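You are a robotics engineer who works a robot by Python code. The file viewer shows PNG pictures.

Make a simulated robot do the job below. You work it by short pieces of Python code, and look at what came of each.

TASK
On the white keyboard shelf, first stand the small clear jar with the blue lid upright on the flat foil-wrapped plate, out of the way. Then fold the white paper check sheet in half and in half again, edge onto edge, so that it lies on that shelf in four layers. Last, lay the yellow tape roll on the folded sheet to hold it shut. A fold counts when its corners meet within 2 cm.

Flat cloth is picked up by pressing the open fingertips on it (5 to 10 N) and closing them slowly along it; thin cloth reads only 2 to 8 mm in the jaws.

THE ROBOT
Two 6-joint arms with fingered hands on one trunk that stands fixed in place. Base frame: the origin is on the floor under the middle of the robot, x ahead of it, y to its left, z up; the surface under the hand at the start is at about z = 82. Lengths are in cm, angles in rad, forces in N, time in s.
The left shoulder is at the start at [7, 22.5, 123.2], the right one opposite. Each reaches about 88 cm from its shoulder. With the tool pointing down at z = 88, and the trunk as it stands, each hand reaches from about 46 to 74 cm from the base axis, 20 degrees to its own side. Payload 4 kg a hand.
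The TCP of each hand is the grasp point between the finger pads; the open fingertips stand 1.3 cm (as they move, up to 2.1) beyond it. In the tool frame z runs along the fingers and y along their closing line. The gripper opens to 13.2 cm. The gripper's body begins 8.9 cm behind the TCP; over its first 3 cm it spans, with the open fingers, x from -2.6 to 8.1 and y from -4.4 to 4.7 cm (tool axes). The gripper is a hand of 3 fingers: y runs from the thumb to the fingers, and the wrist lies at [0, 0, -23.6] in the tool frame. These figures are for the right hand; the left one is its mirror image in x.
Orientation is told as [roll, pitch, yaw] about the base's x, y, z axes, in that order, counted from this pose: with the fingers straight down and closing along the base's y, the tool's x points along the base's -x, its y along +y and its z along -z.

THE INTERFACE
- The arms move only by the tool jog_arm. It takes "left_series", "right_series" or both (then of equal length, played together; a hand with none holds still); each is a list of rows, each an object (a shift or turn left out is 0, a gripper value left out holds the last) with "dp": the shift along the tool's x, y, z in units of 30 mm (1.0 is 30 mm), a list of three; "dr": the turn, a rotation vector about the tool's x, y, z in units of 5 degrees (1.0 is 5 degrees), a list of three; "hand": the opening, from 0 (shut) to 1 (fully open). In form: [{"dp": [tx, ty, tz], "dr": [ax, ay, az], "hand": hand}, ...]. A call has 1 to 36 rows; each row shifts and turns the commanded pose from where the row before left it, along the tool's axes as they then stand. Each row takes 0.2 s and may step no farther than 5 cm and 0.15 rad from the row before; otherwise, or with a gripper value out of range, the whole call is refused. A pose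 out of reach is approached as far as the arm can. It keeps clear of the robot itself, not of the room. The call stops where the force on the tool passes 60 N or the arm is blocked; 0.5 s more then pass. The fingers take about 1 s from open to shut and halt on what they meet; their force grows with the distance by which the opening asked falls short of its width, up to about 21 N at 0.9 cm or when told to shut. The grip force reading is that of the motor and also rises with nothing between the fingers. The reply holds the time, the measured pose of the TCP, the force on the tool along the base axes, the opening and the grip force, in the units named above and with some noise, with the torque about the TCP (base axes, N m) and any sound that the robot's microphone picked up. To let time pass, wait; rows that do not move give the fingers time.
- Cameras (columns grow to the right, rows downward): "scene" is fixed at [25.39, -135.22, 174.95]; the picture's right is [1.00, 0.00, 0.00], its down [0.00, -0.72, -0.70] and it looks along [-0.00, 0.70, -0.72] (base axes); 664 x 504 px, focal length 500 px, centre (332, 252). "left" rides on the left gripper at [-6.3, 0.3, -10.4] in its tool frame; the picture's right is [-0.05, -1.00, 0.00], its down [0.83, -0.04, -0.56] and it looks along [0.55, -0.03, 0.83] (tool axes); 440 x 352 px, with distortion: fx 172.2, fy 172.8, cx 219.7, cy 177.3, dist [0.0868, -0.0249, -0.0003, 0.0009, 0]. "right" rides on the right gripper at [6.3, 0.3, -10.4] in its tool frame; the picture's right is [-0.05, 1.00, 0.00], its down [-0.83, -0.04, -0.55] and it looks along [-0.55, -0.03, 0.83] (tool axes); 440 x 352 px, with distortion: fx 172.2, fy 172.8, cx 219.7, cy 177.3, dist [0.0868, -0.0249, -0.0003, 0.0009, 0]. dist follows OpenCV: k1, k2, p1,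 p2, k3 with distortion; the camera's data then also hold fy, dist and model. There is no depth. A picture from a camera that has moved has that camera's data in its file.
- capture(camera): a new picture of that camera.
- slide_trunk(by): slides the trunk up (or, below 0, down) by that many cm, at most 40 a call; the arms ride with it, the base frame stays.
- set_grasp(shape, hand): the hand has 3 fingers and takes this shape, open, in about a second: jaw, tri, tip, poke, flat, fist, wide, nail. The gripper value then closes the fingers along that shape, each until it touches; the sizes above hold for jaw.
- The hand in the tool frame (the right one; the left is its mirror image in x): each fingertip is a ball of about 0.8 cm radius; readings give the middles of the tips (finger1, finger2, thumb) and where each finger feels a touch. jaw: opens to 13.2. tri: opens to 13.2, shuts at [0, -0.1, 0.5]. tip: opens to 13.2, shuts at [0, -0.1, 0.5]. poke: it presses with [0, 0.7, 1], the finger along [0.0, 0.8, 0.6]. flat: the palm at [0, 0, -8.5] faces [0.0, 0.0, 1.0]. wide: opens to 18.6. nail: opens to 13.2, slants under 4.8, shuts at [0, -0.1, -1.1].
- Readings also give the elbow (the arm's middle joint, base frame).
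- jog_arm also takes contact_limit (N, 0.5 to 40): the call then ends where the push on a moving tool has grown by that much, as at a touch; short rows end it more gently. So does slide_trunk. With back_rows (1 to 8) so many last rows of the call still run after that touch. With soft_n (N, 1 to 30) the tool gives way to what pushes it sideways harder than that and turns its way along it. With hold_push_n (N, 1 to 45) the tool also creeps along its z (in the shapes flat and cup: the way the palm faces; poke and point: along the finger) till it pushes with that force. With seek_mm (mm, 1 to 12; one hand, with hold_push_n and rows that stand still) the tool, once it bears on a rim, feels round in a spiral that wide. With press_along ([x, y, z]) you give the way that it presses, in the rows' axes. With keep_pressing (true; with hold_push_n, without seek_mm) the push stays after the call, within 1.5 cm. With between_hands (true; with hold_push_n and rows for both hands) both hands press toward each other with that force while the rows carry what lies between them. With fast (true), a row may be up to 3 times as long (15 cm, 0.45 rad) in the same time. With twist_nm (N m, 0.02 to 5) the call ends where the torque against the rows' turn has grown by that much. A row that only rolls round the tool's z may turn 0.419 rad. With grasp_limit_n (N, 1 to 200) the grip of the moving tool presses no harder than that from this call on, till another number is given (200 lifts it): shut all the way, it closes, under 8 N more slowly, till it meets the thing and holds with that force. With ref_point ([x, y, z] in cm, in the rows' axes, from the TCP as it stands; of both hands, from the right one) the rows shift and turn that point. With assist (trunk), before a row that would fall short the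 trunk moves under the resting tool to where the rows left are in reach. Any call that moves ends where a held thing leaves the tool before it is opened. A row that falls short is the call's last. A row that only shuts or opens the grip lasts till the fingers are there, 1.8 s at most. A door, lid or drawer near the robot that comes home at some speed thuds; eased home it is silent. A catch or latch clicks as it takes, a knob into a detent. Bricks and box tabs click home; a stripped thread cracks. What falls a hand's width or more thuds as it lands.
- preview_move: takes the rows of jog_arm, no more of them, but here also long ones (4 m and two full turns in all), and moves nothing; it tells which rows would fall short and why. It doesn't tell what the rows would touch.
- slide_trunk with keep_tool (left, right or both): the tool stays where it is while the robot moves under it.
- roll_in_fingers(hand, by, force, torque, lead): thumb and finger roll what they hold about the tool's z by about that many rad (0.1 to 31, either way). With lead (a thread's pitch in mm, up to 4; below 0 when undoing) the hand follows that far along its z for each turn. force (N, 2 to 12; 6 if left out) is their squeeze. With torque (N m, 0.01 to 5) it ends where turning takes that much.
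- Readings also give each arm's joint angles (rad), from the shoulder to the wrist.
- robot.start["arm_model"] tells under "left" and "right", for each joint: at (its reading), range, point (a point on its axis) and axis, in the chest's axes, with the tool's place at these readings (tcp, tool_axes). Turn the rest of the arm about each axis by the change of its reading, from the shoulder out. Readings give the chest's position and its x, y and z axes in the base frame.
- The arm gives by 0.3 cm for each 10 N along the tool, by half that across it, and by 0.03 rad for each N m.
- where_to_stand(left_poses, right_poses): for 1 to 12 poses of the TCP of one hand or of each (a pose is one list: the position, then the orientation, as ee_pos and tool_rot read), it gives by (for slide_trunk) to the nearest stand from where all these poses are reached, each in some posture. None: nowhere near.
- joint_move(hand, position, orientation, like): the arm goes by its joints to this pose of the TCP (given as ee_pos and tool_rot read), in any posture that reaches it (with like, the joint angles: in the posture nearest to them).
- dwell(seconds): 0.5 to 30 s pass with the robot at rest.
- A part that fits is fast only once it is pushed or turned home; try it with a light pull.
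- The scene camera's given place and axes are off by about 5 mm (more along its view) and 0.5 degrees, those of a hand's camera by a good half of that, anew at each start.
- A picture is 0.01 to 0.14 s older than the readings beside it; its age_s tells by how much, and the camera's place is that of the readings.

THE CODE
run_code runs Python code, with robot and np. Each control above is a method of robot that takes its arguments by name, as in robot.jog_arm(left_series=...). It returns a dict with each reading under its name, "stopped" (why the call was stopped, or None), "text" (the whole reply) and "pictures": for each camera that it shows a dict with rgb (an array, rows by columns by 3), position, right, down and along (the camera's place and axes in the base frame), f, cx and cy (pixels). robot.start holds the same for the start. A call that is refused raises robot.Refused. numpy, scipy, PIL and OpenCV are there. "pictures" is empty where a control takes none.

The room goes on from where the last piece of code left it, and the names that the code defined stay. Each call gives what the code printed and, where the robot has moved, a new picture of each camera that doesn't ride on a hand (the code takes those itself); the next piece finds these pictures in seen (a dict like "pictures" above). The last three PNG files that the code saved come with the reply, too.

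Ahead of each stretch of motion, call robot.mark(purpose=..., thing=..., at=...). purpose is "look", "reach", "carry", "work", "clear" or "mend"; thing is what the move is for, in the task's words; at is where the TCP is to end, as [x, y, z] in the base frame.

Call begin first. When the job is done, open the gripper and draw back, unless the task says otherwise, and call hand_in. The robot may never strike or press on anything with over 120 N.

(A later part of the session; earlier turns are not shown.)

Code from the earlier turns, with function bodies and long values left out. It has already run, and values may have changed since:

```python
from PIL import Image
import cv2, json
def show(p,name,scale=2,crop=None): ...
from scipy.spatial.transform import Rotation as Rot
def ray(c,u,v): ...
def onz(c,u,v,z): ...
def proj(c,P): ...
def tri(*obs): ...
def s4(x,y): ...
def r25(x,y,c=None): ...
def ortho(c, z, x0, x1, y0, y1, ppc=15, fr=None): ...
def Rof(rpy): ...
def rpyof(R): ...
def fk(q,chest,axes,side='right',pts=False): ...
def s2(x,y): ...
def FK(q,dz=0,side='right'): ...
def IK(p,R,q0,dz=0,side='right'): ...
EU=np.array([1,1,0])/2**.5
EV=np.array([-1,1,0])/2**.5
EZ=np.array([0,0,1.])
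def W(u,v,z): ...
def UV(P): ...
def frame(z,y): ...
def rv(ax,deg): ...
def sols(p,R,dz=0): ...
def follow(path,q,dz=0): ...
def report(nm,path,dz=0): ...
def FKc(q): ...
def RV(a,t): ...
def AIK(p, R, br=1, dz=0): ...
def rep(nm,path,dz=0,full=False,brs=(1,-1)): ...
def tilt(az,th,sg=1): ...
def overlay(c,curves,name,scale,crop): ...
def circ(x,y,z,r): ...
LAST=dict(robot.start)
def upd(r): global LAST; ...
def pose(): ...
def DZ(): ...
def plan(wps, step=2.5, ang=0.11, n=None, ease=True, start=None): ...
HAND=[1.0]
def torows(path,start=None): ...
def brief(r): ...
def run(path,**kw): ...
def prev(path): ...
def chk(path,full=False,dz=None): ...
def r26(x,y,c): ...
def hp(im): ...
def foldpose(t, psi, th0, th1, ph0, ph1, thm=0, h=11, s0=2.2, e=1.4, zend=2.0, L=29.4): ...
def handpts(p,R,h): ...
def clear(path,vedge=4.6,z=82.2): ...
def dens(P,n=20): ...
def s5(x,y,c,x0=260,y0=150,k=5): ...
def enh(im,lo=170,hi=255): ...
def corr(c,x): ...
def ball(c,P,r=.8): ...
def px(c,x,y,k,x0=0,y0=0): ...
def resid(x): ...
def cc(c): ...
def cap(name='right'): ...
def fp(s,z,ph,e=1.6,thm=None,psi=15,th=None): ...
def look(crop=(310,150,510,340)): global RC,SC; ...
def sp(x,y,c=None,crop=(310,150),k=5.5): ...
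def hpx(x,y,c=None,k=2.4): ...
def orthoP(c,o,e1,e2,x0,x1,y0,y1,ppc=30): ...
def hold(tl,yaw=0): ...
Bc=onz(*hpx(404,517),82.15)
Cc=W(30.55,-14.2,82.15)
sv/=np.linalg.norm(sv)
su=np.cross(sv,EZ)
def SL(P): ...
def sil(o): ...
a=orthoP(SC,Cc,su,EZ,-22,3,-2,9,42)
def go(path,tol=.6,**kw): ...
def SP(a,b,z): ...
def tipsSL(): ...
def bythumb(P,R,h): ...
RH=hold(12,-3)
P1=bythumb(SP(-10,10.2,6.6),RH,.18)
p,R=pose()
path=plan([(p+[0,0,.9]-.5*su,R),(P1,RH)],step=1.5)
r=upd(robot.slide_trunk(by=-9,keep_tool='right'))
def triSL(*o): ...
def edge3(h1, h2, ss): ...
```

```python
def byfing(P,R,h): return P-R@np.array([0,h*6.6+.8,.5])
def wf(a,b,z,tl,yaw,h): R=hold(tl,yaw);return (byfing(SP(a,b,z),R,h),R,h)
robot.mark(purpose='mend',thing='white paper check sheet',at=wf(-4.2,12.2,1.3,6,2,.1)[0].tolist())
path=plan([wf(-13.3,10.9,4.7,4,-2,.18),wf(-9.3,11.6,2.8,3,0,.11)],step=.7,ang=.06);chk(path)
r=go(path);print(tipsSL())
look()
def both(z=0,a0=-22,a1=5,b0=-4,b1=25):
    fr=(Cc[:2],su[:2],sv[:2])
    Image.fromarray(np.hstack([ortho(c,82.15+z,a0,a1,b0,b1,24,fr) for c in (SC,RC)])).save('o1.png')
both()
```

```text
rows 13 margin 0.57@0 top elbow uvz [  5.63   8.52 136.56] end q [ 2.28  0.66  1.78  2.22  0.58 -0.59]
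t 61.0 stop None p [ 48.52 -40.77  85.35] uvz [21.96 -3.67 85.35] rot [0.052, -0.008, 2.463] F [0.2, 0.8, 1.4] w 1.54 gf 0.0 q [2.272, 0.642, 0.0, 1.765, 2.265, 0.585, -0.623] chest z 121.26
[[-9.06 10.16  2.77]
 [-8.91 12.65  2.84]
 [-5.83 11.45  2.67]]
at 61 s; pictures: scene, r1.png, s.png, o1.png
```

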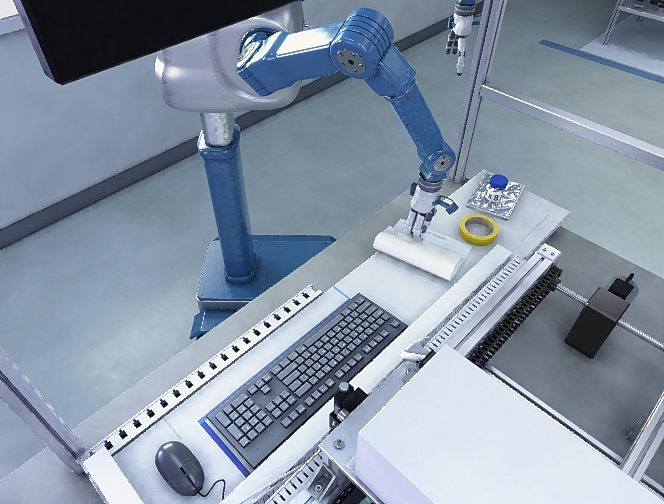

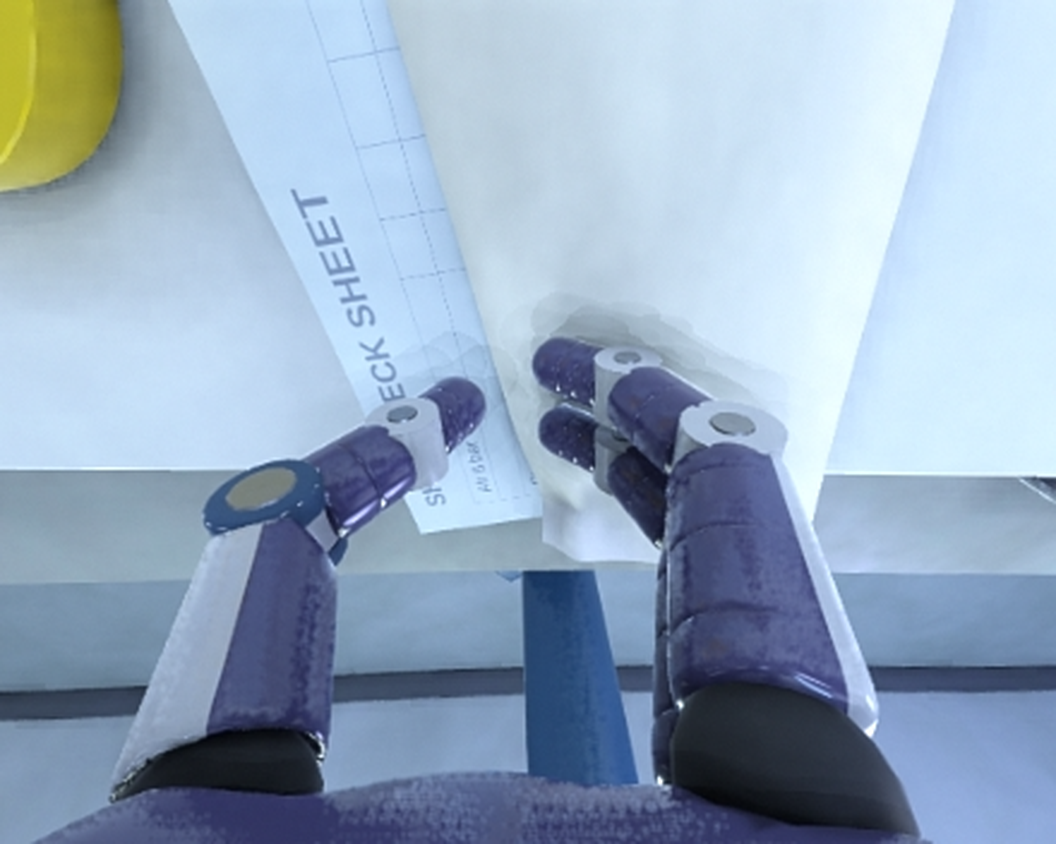

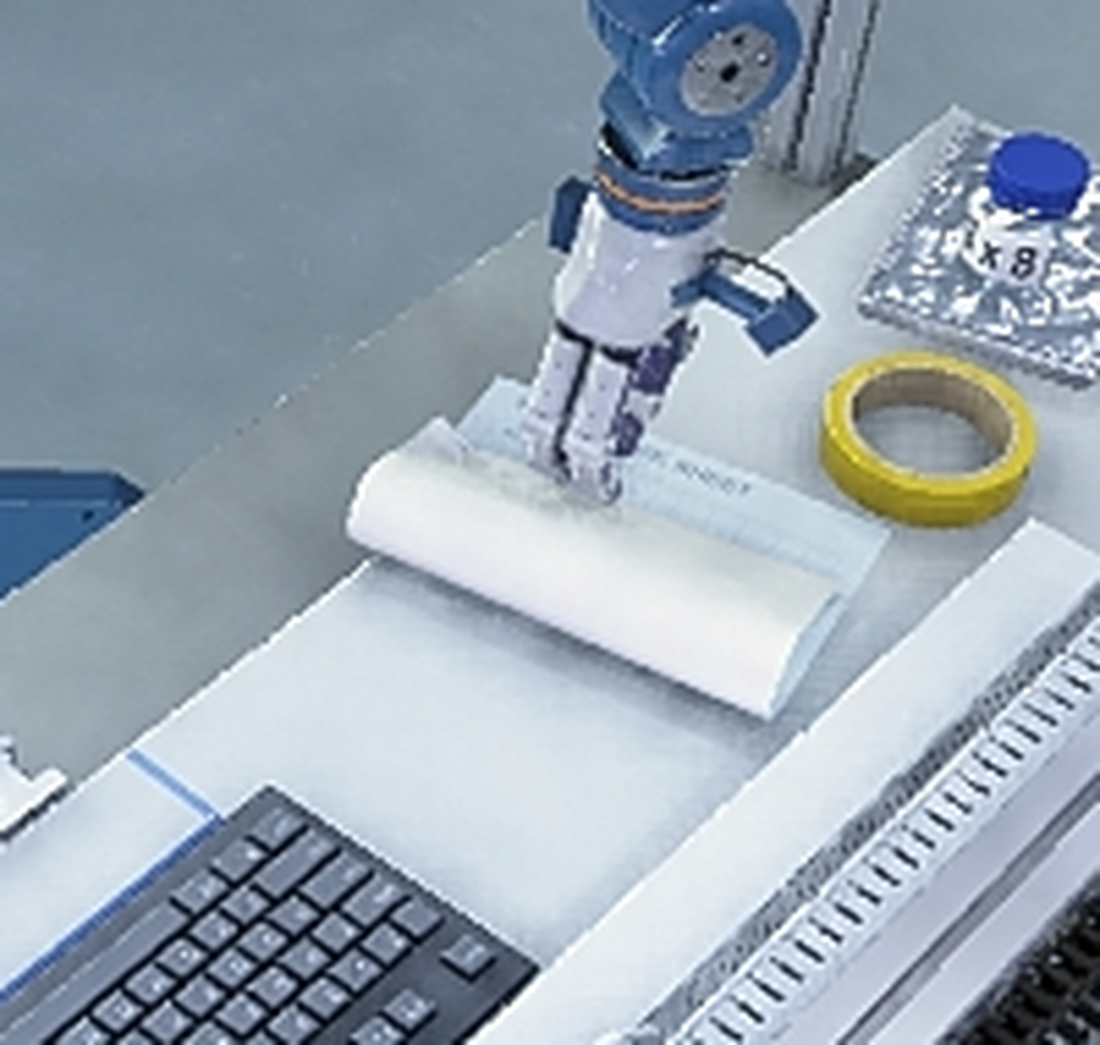

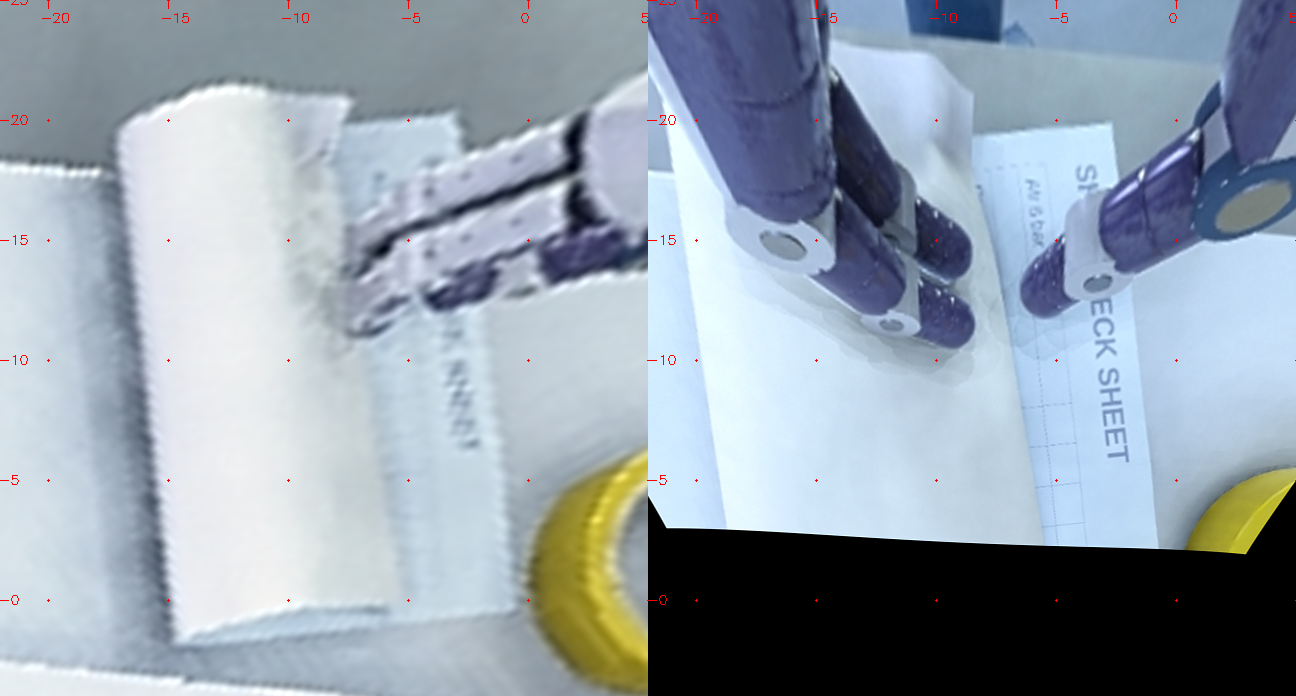

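```python
def setframe(Cw,Bw):
    global Cc,su,sv
    Cc=np.array(Cw);sv=np.array(Bw)-Cc;L=np.linalg.norm(sv);sv=sv/L;su=np.cross(sv,EZ)
    print('len',round(L,1),'angle',round(np.degrees(np.arctan2(su@EV,su@EU)),1),UV(Cw),UV(Bw))
print(UV(onz(*hpx(420,533),82.15)),UV(onz(*sp(497,376),82.15)),UV(onz(*sp(891,532),82.15)),UV(onz(*hpx(167,0),82.15)))
setframe(W(30.2,-14.7,82.15),W(25.8,5.55,82.15))
print(SL(onz(*hpx(167,0),82.15)))
print('A',triSL(sp(441,417),hpx(543,540)))
edge3(hpx(387,0),hpx(487,350),[sp(680,522),sp(770,562),sp(843,594)])
for o in (hpx(955,0),hpx(830,450),sp(350,535),sp(560,622),sp(765,718)): print('loop',sil(o))
print(tipsSL())
Image.fromarray(orthoP(SC,Cc,su,EZ,-22,3,-2,9,42)).save('o1.png')
```

```text
[25.82  5.24 82.15] [25.34  5.69 82.15] [ 29.96 -14.69  82.15] [ 29.6  -12.14  82.15]
len 20.7 angle 12.3 [ 30.2  -14.7   82.15] [25.8   5.55 82.15]
[-0.04  2.63  0.  ]
A (array([-5.7 , 21.38,  0.88]), [0.15, 0.15])
   [-5.03  8.81  0.  ]
   [-4.77  4.22 -0.42]
   [-4.57  0.57 -0.73]
loop [(-17.0, 5.5, 1.0), (-16.3, 5.5, 2.0), (-15.5, 5.5, 3.0), (-14.7, 5.6, 4.0), (-13.9, 5.6, 5.0)]
loop [(-17.5, 18.1, 1.0), (-16.7, 17.1, 2.0), (-15.9, 16.2, 3.0), (-15.0, 15.3, 4.0), (-14.2, 14.3, 5.0)]
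loop [(-15.2, 21.2, 1.0), (-16.1, 20.8, 2.0), (-17.0, 20.3, 3.0), (-17.9, 19.9, 4.0), (-18.8, 19.5, 5.0)]
loop [(-14.9, 10.4, 1.0), (-15.8, 10.1, 2.0), (-16.7, 9.8, 3.0), (-17.6, 9.4, 4.0), (-18.5, 9.1, 5.0)]
loop [(-15.3, 0.2, 1.0), (-16.2, -0.0, 2.0), (-17.1, -0.2, 3.0), (-18.0, -0.4, 4.0), (-18.9, -0.6, 5.0)]
[[-7.44 11.51  2.77]
 [-7.02 13.97  2.84]
 [-4.09 12.44  2.67]]
at 61 s; pictures: o1.png
```

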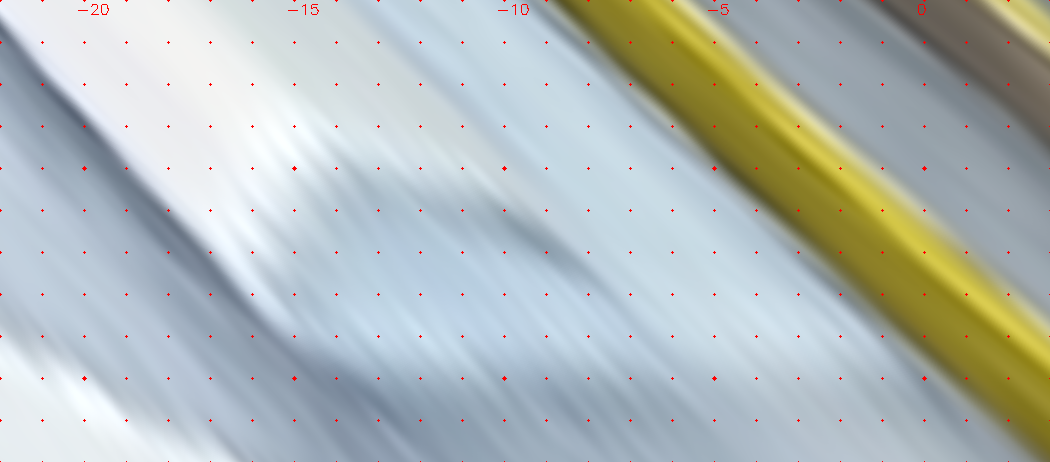

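```python
def TF(T,F):
    T=SP(*T);F=SP(*F);d=F-T;L=np.linalg.norm(d);h=(L-1.72)/13.2
    R=frame(-EZ+d/L*(d[2]/L),d)   # y along thumb->fingers, z as near down as can be
    y=d/L;z=-EZ-(-EZ@y)*y;R=frame(z,y)
    R=R@Rot.from_rotvec([-.08/L,0,0]).as_matrix()
    return (T-R@np.array([0,-(h*6.6+.92),.42]),R,h)
def lin(a,b,n): return [tuple(np.array(a,float)+(np.array(b,float)-np.array(a,float))*(i+1)/n) for i in range(n)]
w1=TF((-2.8,11.6,3.2),(-8.0,12.0,5.6));w2=TF((-.75,10.3,1.7),(-12.3,10.3,6.3))
print(w1[2],w2[2],SL(w2[0]+w2[1]@np.array([0,w2[2]*6.6+.8,.5])))
robot.mark(purpose='mend',thing='white paper check sheet',at=(w2[0]-[0,0,.9]).tolist())
path=plan([w1,w2],step=1.0,ang=.08);chk(path)
r=go(path);print(tipsSL())
look();both()
```

```text
0.30462727558810104 0.8115391484209358 [-12.3  10.3   6.3]
rows 9 margin 0.50@5 top elbow uvz [ 13.78   8.88 135.85] end q [ 2.15  0.38  1.6   2.3   0.8  -0.62]
t 63.4 stop None p [ 50.03 -42.53  86.49] uvz [21.78 -5.98 86.49] rot [0.386, 0.004, 2.571] F [-0.1, 0.1, 0.8] w 9.89 gf 0.1 q [2.149, 0.379, 0.0, 1.607, 2.288, 0.798, -0.613] chest z 121.26
[[-12.15   9.13   6.14]
 [-12.21  11.57   6.09]
 [ -0.89  10.36   1.55]]
at 64 s; pictures: scene, r1.png, s.png, o1.png
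```

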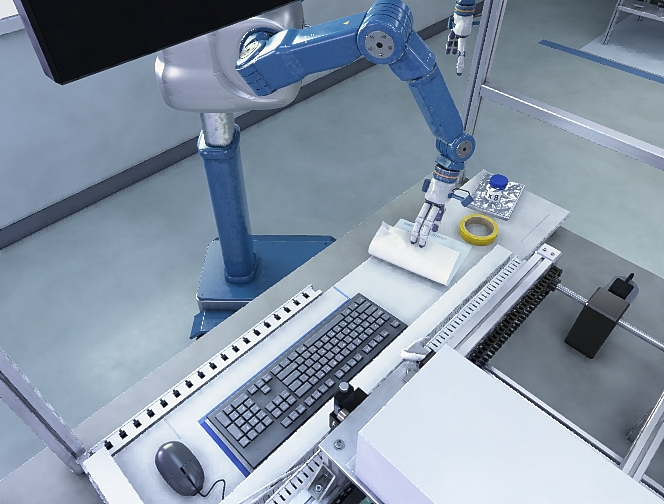

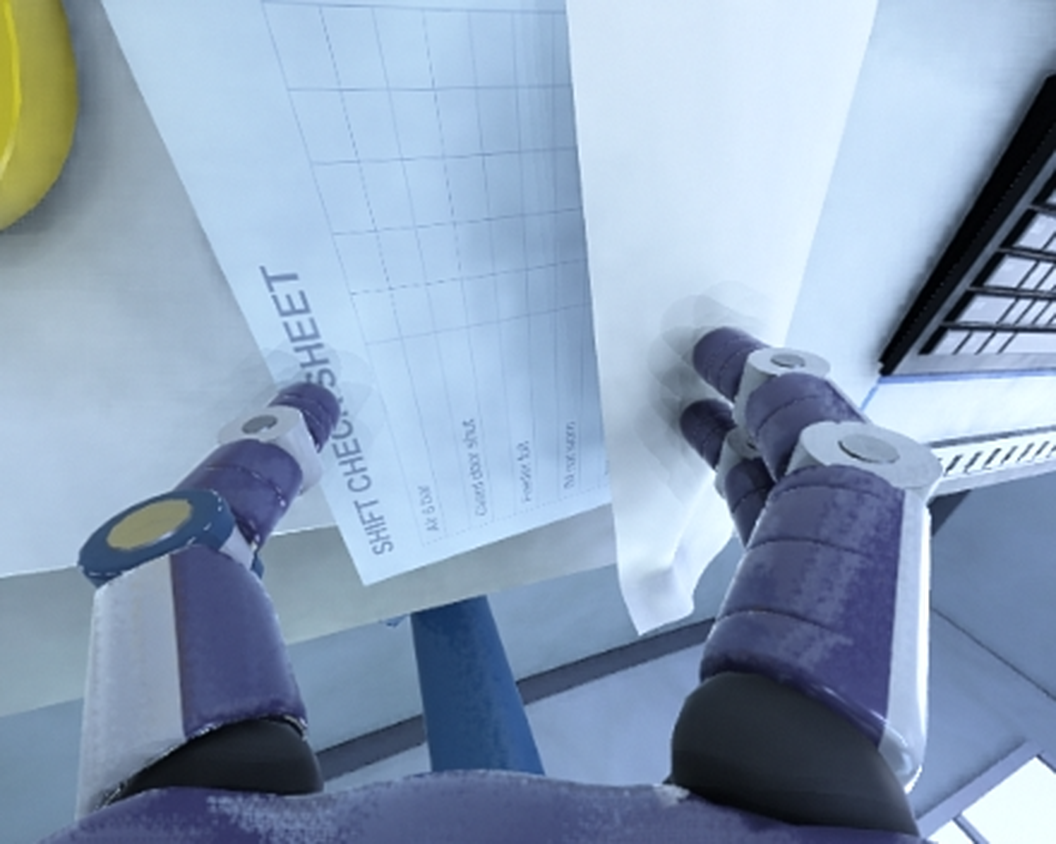

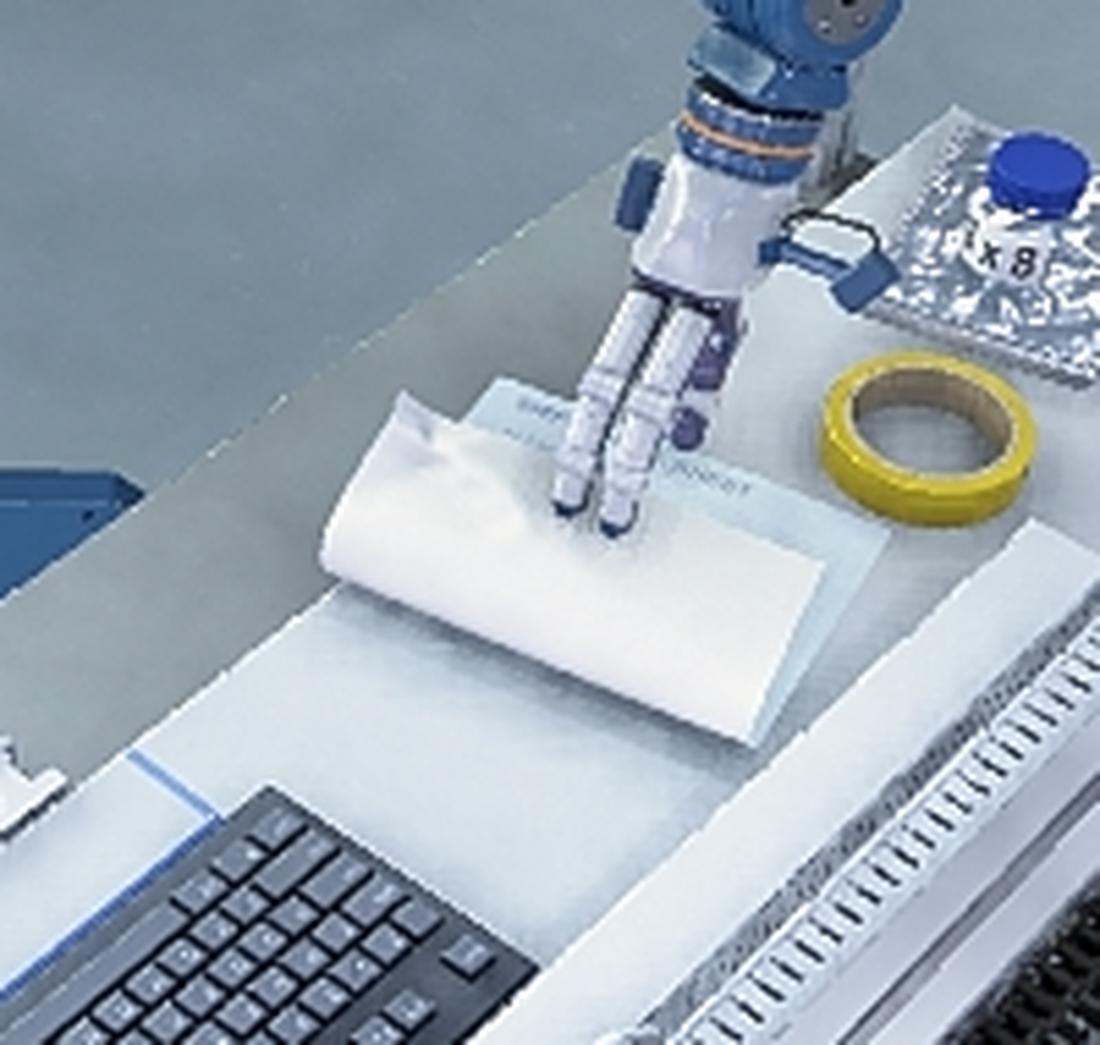

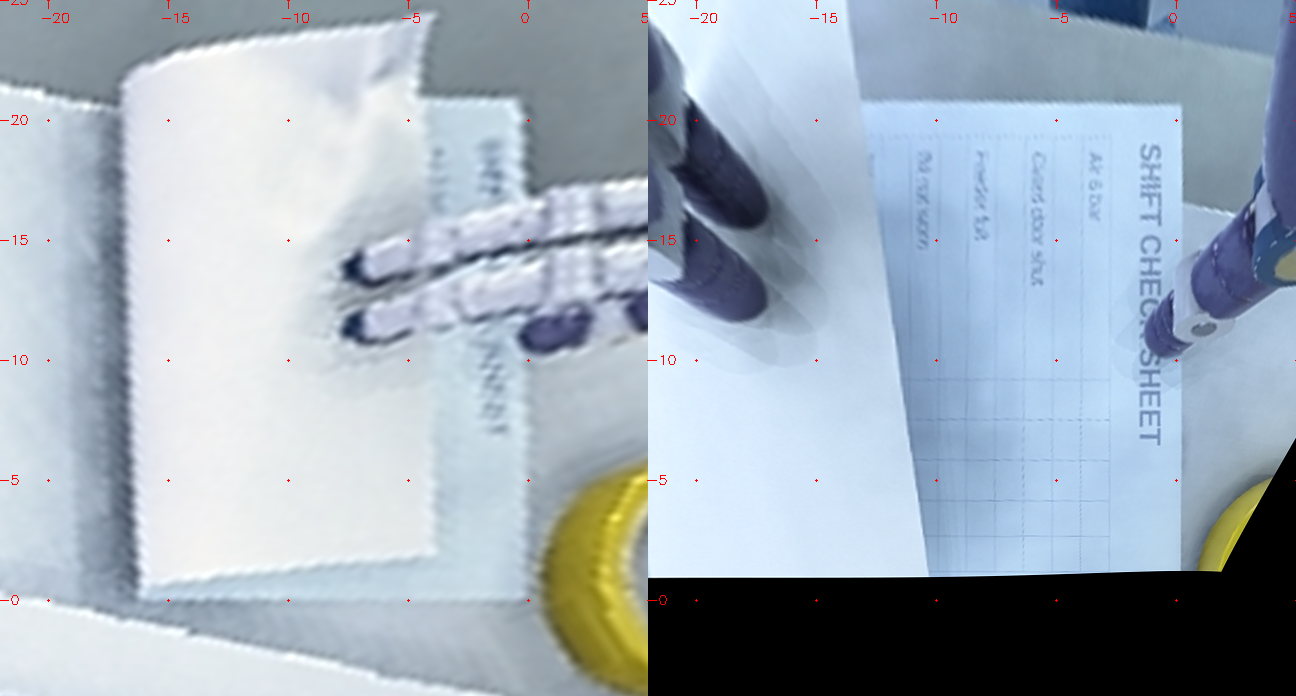

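```python
p,R=pose();h=HAND[0]
path=[(p-[0,0,.2*i],R,h) for i in range(1,8)]
r=run(path,contact_limit=2);t=tipsSL();print(t)
zt=t[2,2];T0=(-.8,10.35,zt)
F0=t[:2].mean(0)
Fs=lin(F0,(-9,10.3,4.3),5)+lin((-9,10.3,4.3),(-6,10.2,3.0),5)
path=[TF(T0,F) for F in Fs];chk(path)
dn=(pose()[1].T@-EZ).tolist()
r=go(path,hold_push_n=2.5,press_along=dn);print(tipsSL())
look();both()
```

```text
t 65.2 stop stopped in row 5 (right hand): the force on the tool changed by as much as was asked; the commanded pose now lies on the row's line, as far along as the tool got p [ 49.78 -42.48  85.76] uvz [21.64 -5.77 85.76] rot [0.381, 0.003, 2.572] F [-1.0, -0.2, 0.9] w 10.65 gf 0.0 q [2.129, 0.375, 0.0, 1.602, 2.29, 0.782, -0.606] chest z 121.26
[[-12.25   9.36   5.38]
 [-12.33  11.65   5.4 ]
 [ -0.75  10.51   0.9 ]]
rows 10 margin 0.47@9 top elbow uvz [ 18.5    9.39 133.79] end q [ 2.06  0.27  1.53  2.4   0.78 -0.65]
t 67.3 stop stopped in row 8 (right hand): the held thing left the tool; the commanded pose is now the measured one p [ 51.27 -40.89  85.04] uvz [23.82 -5.7  85.04] rot [0.399, -0.001, 2.577] F [0.8, 1.1, 0.3] w 3.68 gf 11.4 q [2.075, 0.293, 0.0, 1.539, 2.381, 0.794, -0.635] chest z 121.26
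time: 67.3
left_ee_pos: [65.8, 22.51, 101.95]
left_tool_rot: [0.001, 0.003, -0.002]
left_force: [0.4, 0.4, -0.7]
left_moment: [0.03, 0.01, 0.01]
left_gripper_width: 13.22
left_grasp_force: 0.0
left_sh
Traceback (most recent call last):
  File "code47", line 10, in <module>
    r=go(path,hold_push_n=2.5,press_along=dn);print(tipsSL())
  File "code42", line 5, in go
    if e>tol: print(r['text'][:200]);raise RuntimeError('fell short by %.1f'%e)
                                     ^^^^^^^^^^^^^^^^^^^^^^^^^^^^^^^^^^^^^^^^^^
RuntimeError: fell short by 1.2
at 67 s; pictures: scene
```

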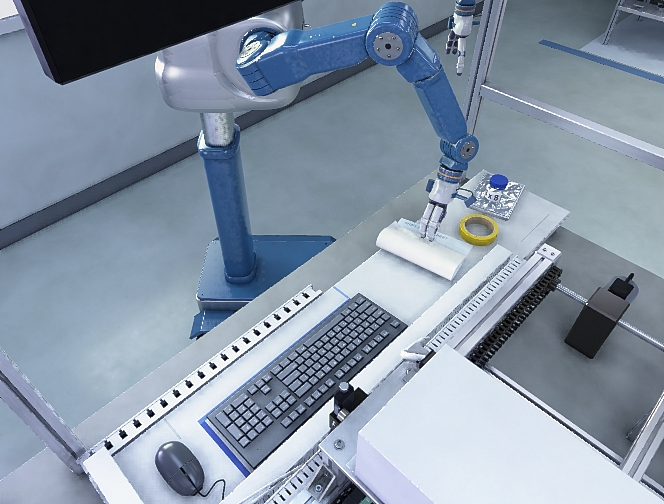

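```python
print(r['text'][-900:]);print(tipsSL())
look();both()
```

```text
.56], [0.04, -7.56, 0.45]]
left_joint angles: [2.243, 0.0, 0.0, 1.161, 0.0, -1.068, 1.571]
left_elbow: [34.0, 22.44, 139.15]
right_ee_pos: [49.78, -42.48, 85.76]
right_tool_rot: [0.381, 0.003, 2.572]
right_force: [-1.0, -0.2, 0.9]
right_moment: [0.02, 0.01, -0.02]
right_gripper_width: 10.65
right_grasp_force: 0.0
right_shape: jaw
right_fingertips: [[1.18, 6.02, 0.51], [-1.11, 6.1, 0.51], [0.04, -6.32, 0.39]]
right_joint angles: [2.129, 0.375, 0.0, 1.602, 2.29, 0.782, -0.606]
right_elbow: [33.69, -34.13, 134.84]
right joints allow a turn about the tool's z of: [3.665, -2.269]
trunk travel left (down, up): [-74.7, 9.3]
chest position: [2.4, -0.01, 121.26]
chest axes: [[0.9998, 0.0, -0.0192], [0.0, 1.0, 0.0], [0.0192, 0.0, 0.9998]]
stopped in row 5 (right hand): the force on the tool changed by as much as was asked; the commanded pose now lies on the row's line, as far along as the tool got
[[-6.79  8.99  3.49]
 [-6.82 11.3   3.51]
 [-2.35 10.19  1.82]]
at 68 s; pictures: r1.png, s.png, o1.png
```

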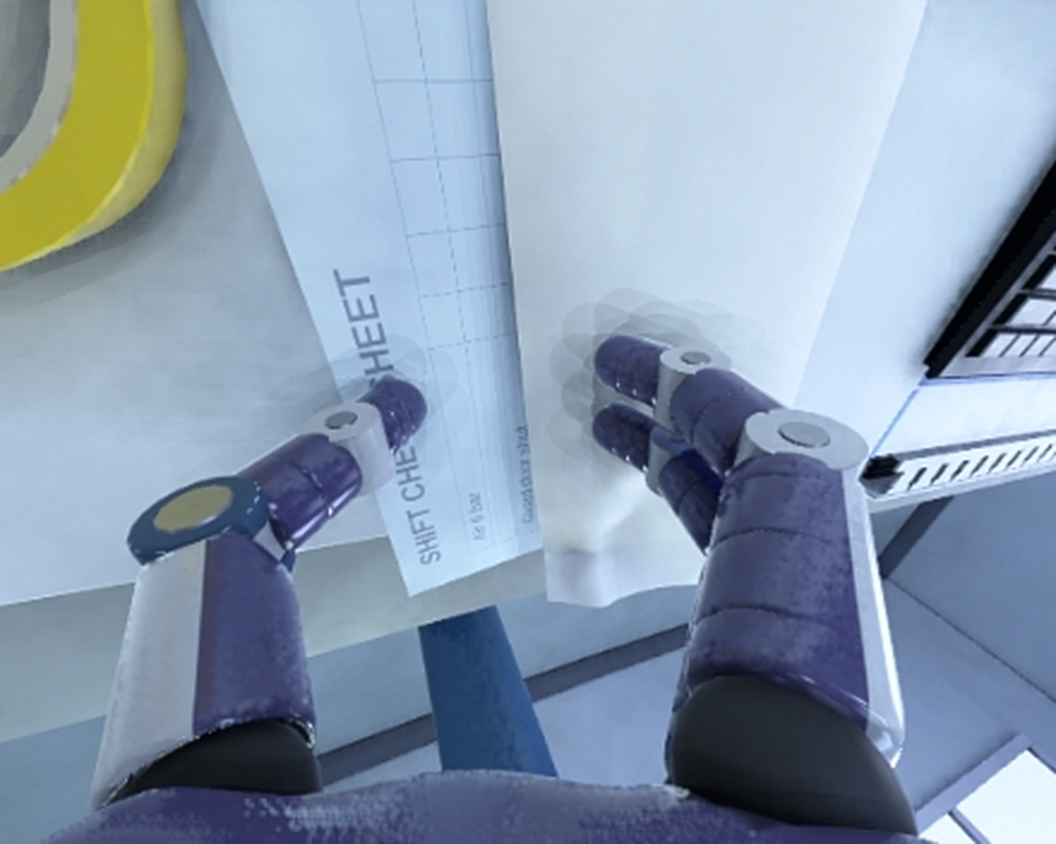

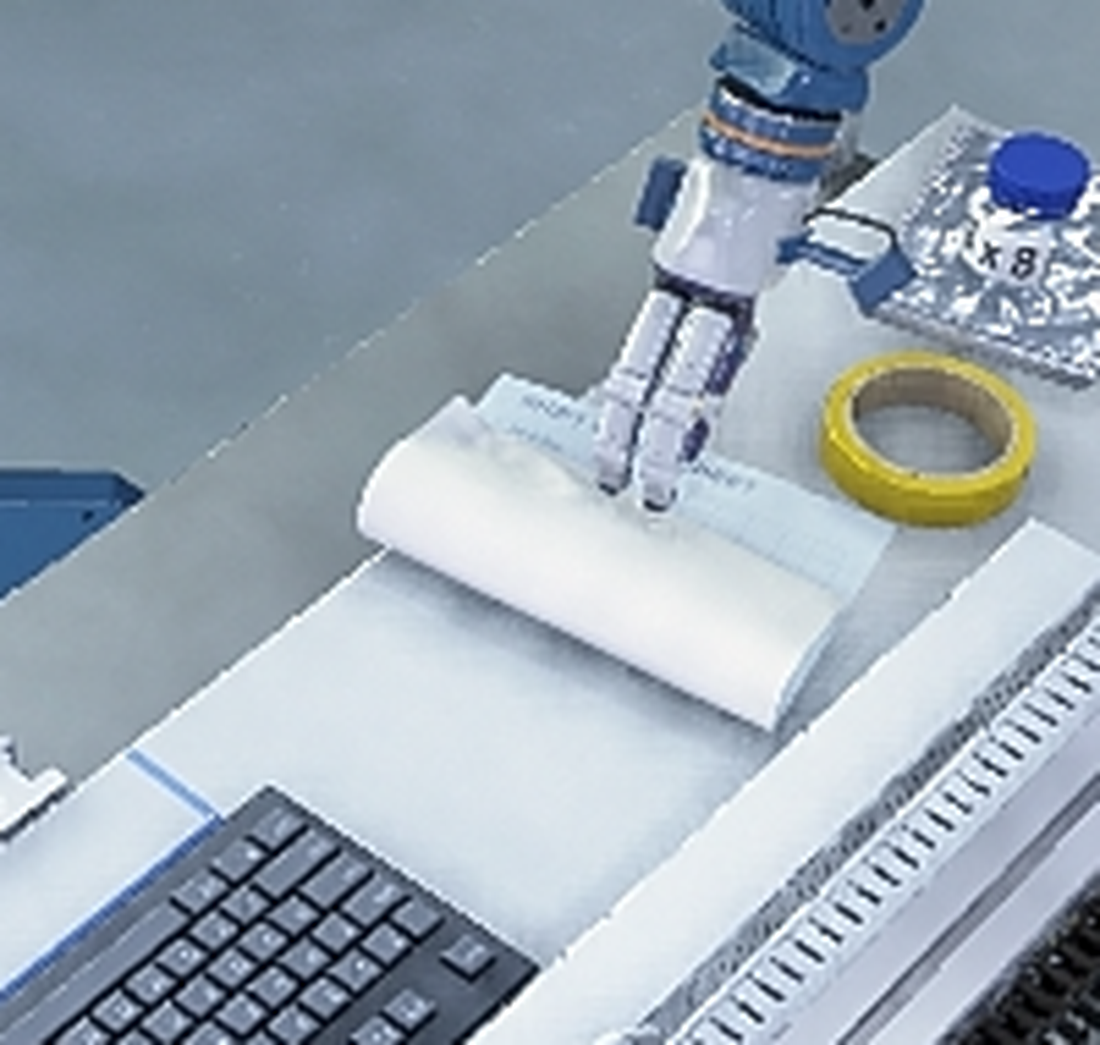

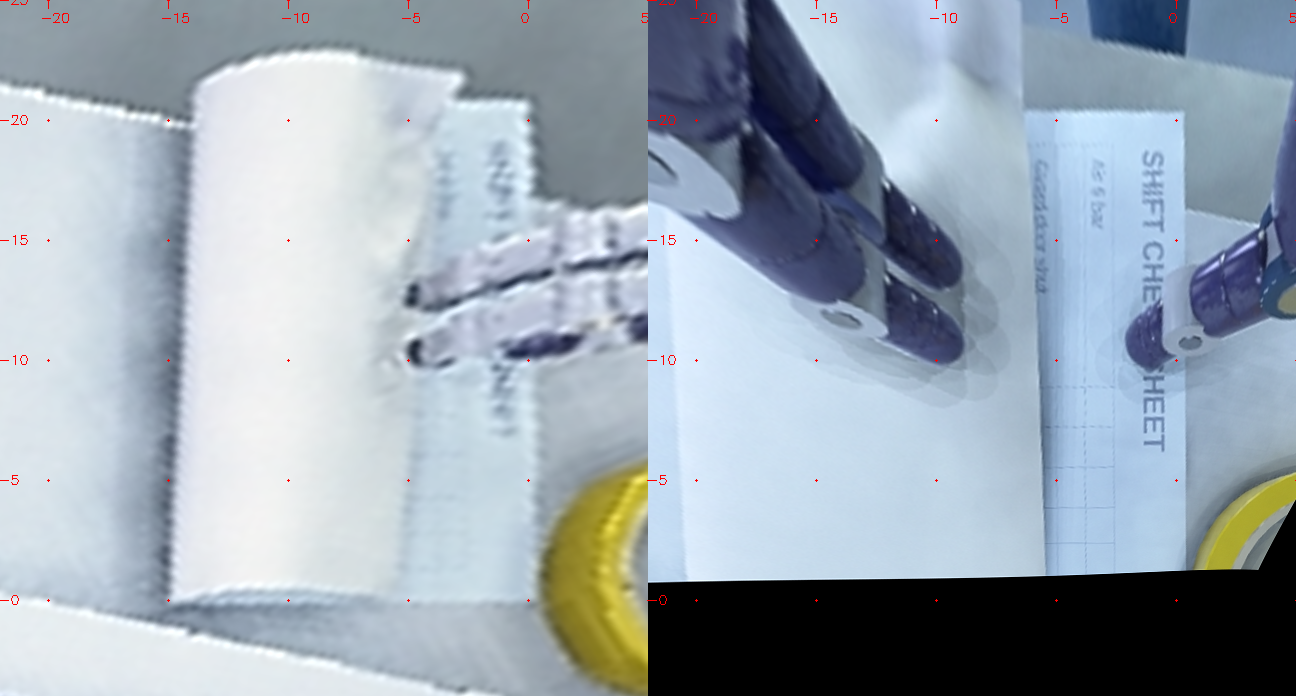

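```python
r=upd(robot.capture(camera='right'));brief(r);print(tipsSL())
HAND[0]=LAST['right_gripper_width']/13.2
t=tipsSL();F0=t[:2].mean(0);T0=t[2]
w1=TF(T0+[.3,0,3.2],F0+[.5,0,3.3]);w2=TF((-8.4,10.3,5.9),(-12.3,10.3,7.0))
print(w1[2],w2[2])
robot.mark(purpose='mend',thing='white paper check sheet',at=(w2[0]-[0,0,3]).tolist())
path=plan([w1,w2],step=1.2,ang=.08);chk(path)
r=go(path);print(tipsSL())
look();both()
```

```text
Traceback (most recent call last):
  File "code49", line 2, in <module>
    r=upd(robot.capture(camera='right'));brief(r);print(tipsSL())
                                         ~~~~~^^^
  File "code9", line 34, in brief
    p=np.array(r['right_ee_pos'])
               ~^^^^^^^^^^^^^^^^
KeyError: 'right_ee_pos'
at 68 s; pictures: none, as the robot has not moved
```

```python
q=robot.preview_move(right_series=[dict(dp=[0,0,0])]);print(q.keys());print(q['text'])
import re
def tipsnow():
    q=robot.preview_move(right_series=[dict(dp=[0,0,0])])
    return np.array([SL(x) for x in json.loads(re.search(r'\[\[.*\]\]',q['text']).group(0))])
print(tipsnow())
```

```text
dict_keys(['stopped', 'text', 'every row is in reach', 'right fingertips at the last pose, as now bent (base frame)', 'pictures'])
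every row is in reach
right fingertips at the last pose, as now bent (base frame): [[50.5, -44.1, 85.9], [48.5, -42.9, 85.9], [52.8, -38.2, 83.3]]
[[-7.44  9.06  3.75]
 [-7.52 11.39  3.75]
 [-1.24 10.32  1.15]]
at 68 s; pictures: scene
```

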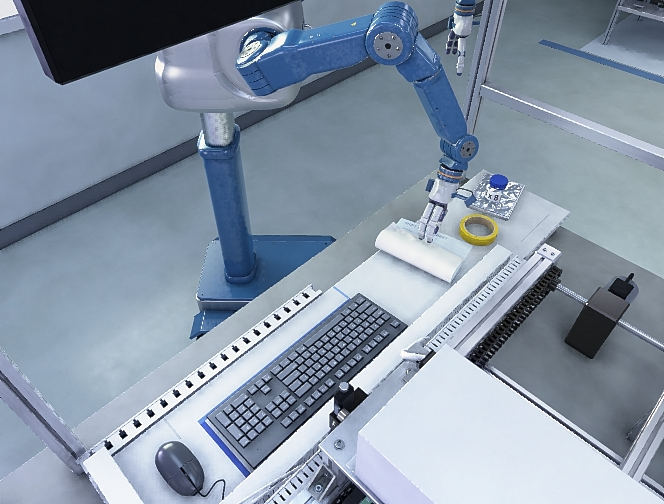

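```python
t=tipsnow();F0=t[:2].mean(0);T0=t[2];HAND[0]=.385
w1=TF(T0+[-.6,0,3.6],F0+[.3,0,3.2]);w2=TF((-8.4,10.3,6.1),(-12.3,10.3,7.1))
print(w1[2],w2[2])
robot.mark(purpose='mend',thing='white paper check sheet',at=(w2[0]-[0,0,3]).tolist())
path=plan([w1,w2],step=1.2,ang=.08);chk(path)
r=go(path);print(tipsSL())
look();both()
```

```text
0.30747530790348915 0.17470942635147585
rows 10 margin 0.49@0 top elbow uvz [ 12.12   8.96 136.63] end q [ 2.32  0.62  1.71  2.13  0.82 -0.65]
t 70.6 stop None p [ 47.97 -45.51  89.21] uvz [18.22 -6.63 89.21] rot [0.273, 0.004, 2.569] F [-0.4, -0.8, -0.2] w 2.26 gf 0.1 q [2.32, 0.613, 0.0, 1.712, 2.135, 0.819, -0.641] chest z 121.26
[[-12.09   9.21   7.04]
 [-12.07  11.65   7.08]
 [ -8.21  10.41   6.12]]
at 71 s; pictures: scene, r1.png, s.png, o1.png
```

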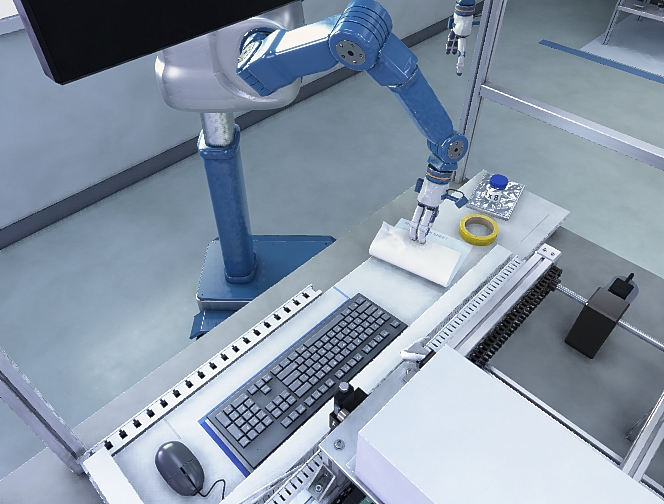

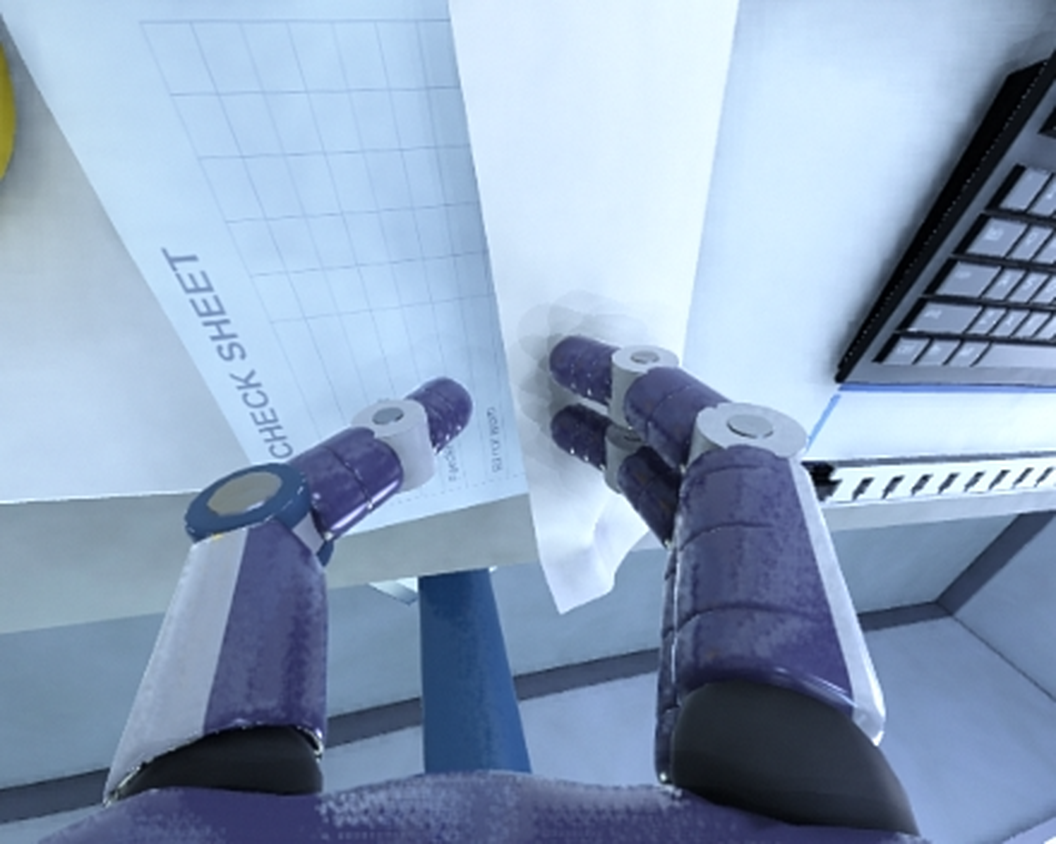

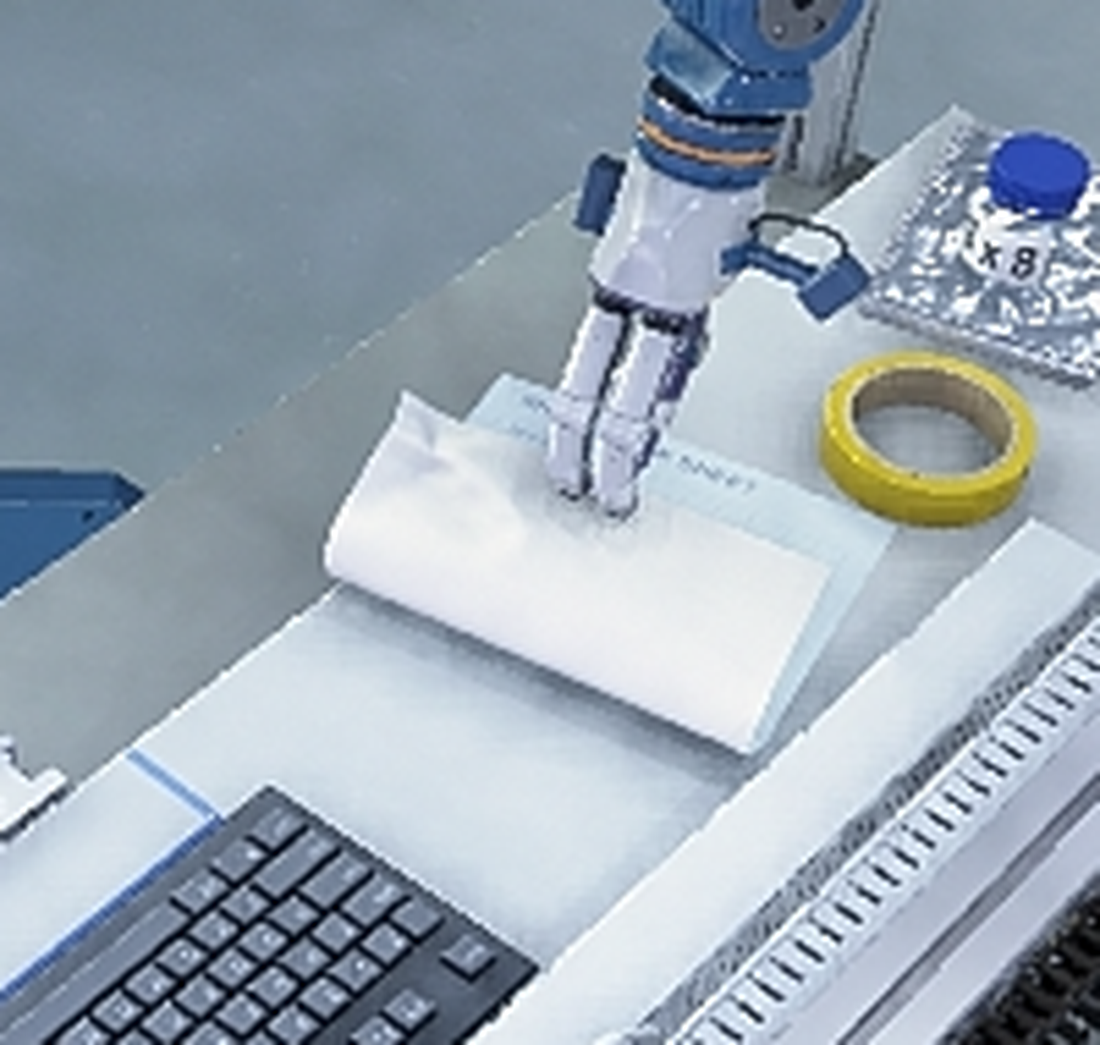

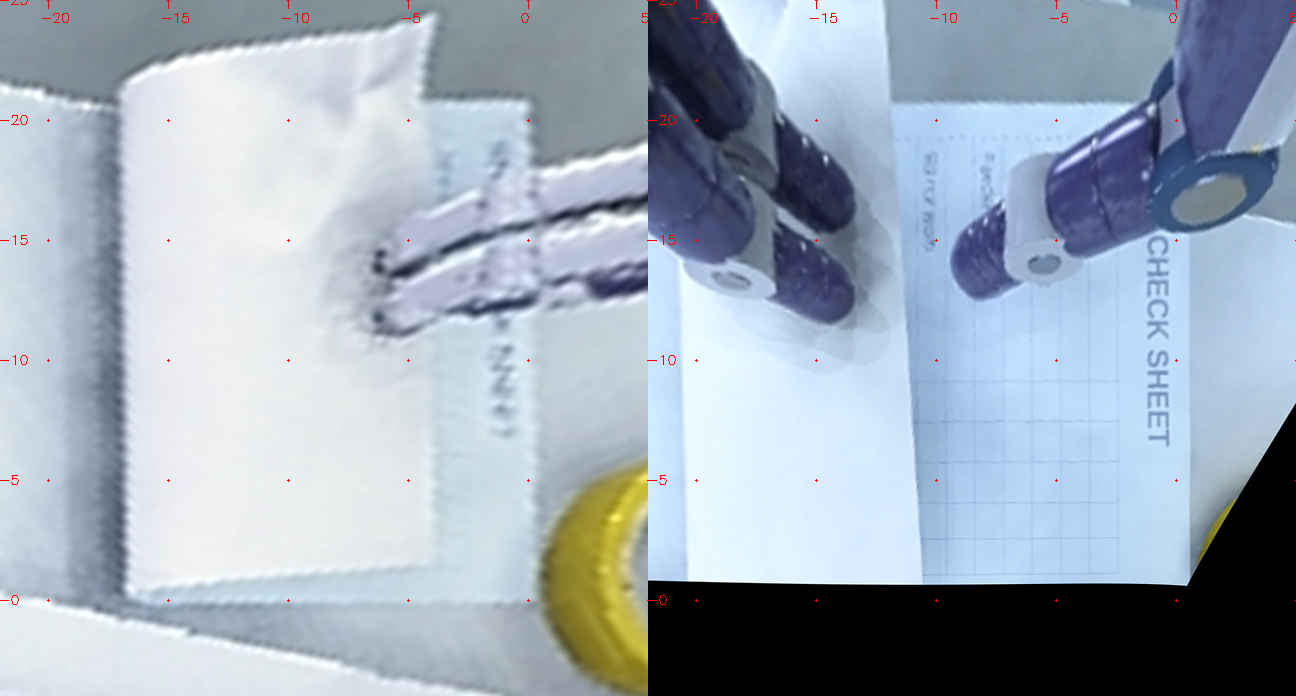

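```python
from scipy.optimize import minimize
def elastica(ell,pins,L=29.7,N=60,th0=None,fixed0=True):
    ds=L/N
    if th0 is None: th0=np.clip((np.arange(N)*ds-14.5)/8,0,1)*np.pi
    def xy(th): return np.r_[0,np.cumsum(-np.cos(th))*ds],np.r_[0,np.cumsum(np.sin(th))*ds]
    KP=300.
    def f(th):
        x,z=xy(th);d=np.diff(th);E=.5*ell**3*(d@d)/ds+z.sum()*ds
        gx=np.zeros(N+1);gz=np.full(N+1,ds);n=np.minimum(z,0);E+=.5*KP*(n@n);gz+=KP*n
        for m_,px_,pz_ in pins:
            i=int(round((L-m_)/ds))
            if px_ is not None: E+=.5*KP*(x[i]-px_)**2;gx[i]+=KP*(x[i]-px_)
            E+=.5*KP*(z[i]-pz_)**2;gz[i]+=KP*(z[i]-pz_)
        cx=np.cumsum(gx[::-1])[::-1][1:];cz=np.cumsum(gz[::-1])[::-1][1:]
        g=ds*(np.sin(th)*cx+np.cos(th)*cz);g[:-1]-=ell**3*d/ds;g[1:]+=ell**3*d/ds
        return E,g
    s=minimize(f,th0,jac=True,method='BFGS',options=dict(maxiter=3000,gtol=1e-5));th=s.x;x,z=xy(th);F=[]
    for m_,px_,pz_ in pins:
        i=int(round((L-m_)/ds));H=-KP*(x[i]-px_) if px_ is not None else 0;V=-KP*(z[i]-pz_);t=th[min(i,N-1)]
        tx,tz=-np.cos(t),np.sin(t);F.append((H,V,H*tx+V*tz,H*tz-V*tx,np.degrees(t)-180))
    return x,z,th,F
for o in (hpx(738,0),hpx(685,350),sp(328,572),sp(540,660),sp(745,752)): print('loop',sil(o))
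edge3(hpx(449,0),hpx(510,350),[sp(700,515),sp(828,567)])
for ell in (2.5,3,3.5,4,5,6):
    for pin in ((2.5,-12.1,6.25),(3.5,-7.95,3.1)):
        x,z,th,F=elastica(ell,[pin]);print(ell,pin,'apex %.1f/%.1f top %.1f edge %.1f/%.1f'%(x.min(),z[x.argmin()],z.max(),x[-1],z[-1]),'H V T N slope',np.round(F[0],1))
```

```text
loop [(-19.6, 1.0, 1.0), (-18.9, 1.2, 2.0), (-18.2, 1.3, 3.0), (-17.6, 1.5, 4.0), (-16.9, 1.7, 5.0)]
loop [(-20.1, 12.8, 1.0), (-19.4, 12.3, 2.0), (-18.6, 11.7, 3.0), (-17.9, 11.2, 4.0), (-17.2, 10.7, 5.0)]
loop [(-17.9, 20.9, 1.0), (-18.7, 20.5, 2.0), (-19.6, 20.0, 3.0), (-20.5, 19.6, 4.0), (-21.3, 19.2, 5.0)]
loop [(-17.5, 10.1, 1.0), (-18.4, 9.8, 2.0), (-19.3, 9.5, 3.0), (-20.1, 9.2, 4.0), (-21.0, 8.9, 5.0)]
loop [(-17.6, 0.1, 1.0), (-18.4, -0.1, 2.0), (-19.3, -0.3, 3.0), (-20.2, -0.5, 4.0), (-21.1, -0.7, 5.0)]
   [-10.13   6.45   6.  ]
   [-9.7   0.44  5.61]
2.5 (2.5, -12.1, 6.25) apex -18.3/1.7 top 6.7 edge -9.7/6.7 H V T N slope [  2.2   6.9   4.1  -6.  -16.9]
2.5 (3.5, -7.95, 3.1) apex -16.3/1.1 top 3.2 edge -5.1/1.2 H V T N slope [ 1.5  7.4 -1.2 -7.5 20.4]
3 (2.5, -12.1, 6.25) apex -18.3/1.9 top 6.6 edge -9.7/6.6 H V T N slope [  2.6   6.2   3.9  -5.4 -13.1]
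3 (3.5, -7.95, 3.1) apex -16.1/1.4 top 3.6 edge -5.0/1.3 H V T N slope [ 1.8  6.7 -1.  -6.9 23.2]
3.5 (2.5, -12.1, 6.25) apex -18.2/2.1 top 6.5 edge -9.7/6.5 H V T N slope [ 2.8  5.2  3.6 -4.7 -9.4]
3.5 (3.5, -7.95, 3.1) apex -16.0/1.7 top 4.1 edge -5.0/1.3 H V T N slope [ 1.9  5.8 -0.9 -6.  26.4]
4 (2.5, -12.1, 6.25) apex -18.1/2.3 top 6.4 edge -9.6/6.4 H V T N slope [ 3.   3.9  3.4 -3.5 -6.3]
4 (3.5, -7.95, 3.1) apex -15.8/2.0 top 4.4 edge -5.0/1.2 H V T N slope [ 1.7  4.5 -0.7 -4.8 29.3]
5 (2.5, -12.1, 6.25) apex -18.1/2.5 top 6.3 edge -9.6/6.3 H V T N slope [ 3.2 -0.   3.2  0.1 -2. ]
5 (3.5, -7.95, 3.1) apex -15.6/2.4 top 4.9 edge -5.2/1.1 H V T N slope [ 0.8  1.1  0.1 -1.3 34.3]
6 (2.5, -12.1, 6.25) apex -18.0/3.1 top 6.3 edge -9.6/6.2 H V T N slope [ 3.1 -5.8  3.1  5.8  0.6]
6 (3.5, -7.95, 3.1) apex -15.4/2.7 top 5.2 edge -5.2/0.9 H V T N slope [-0.9 -4.   1.7  3.8 37.7]
at 71 s; pictures: none, as the robot has not moved
```

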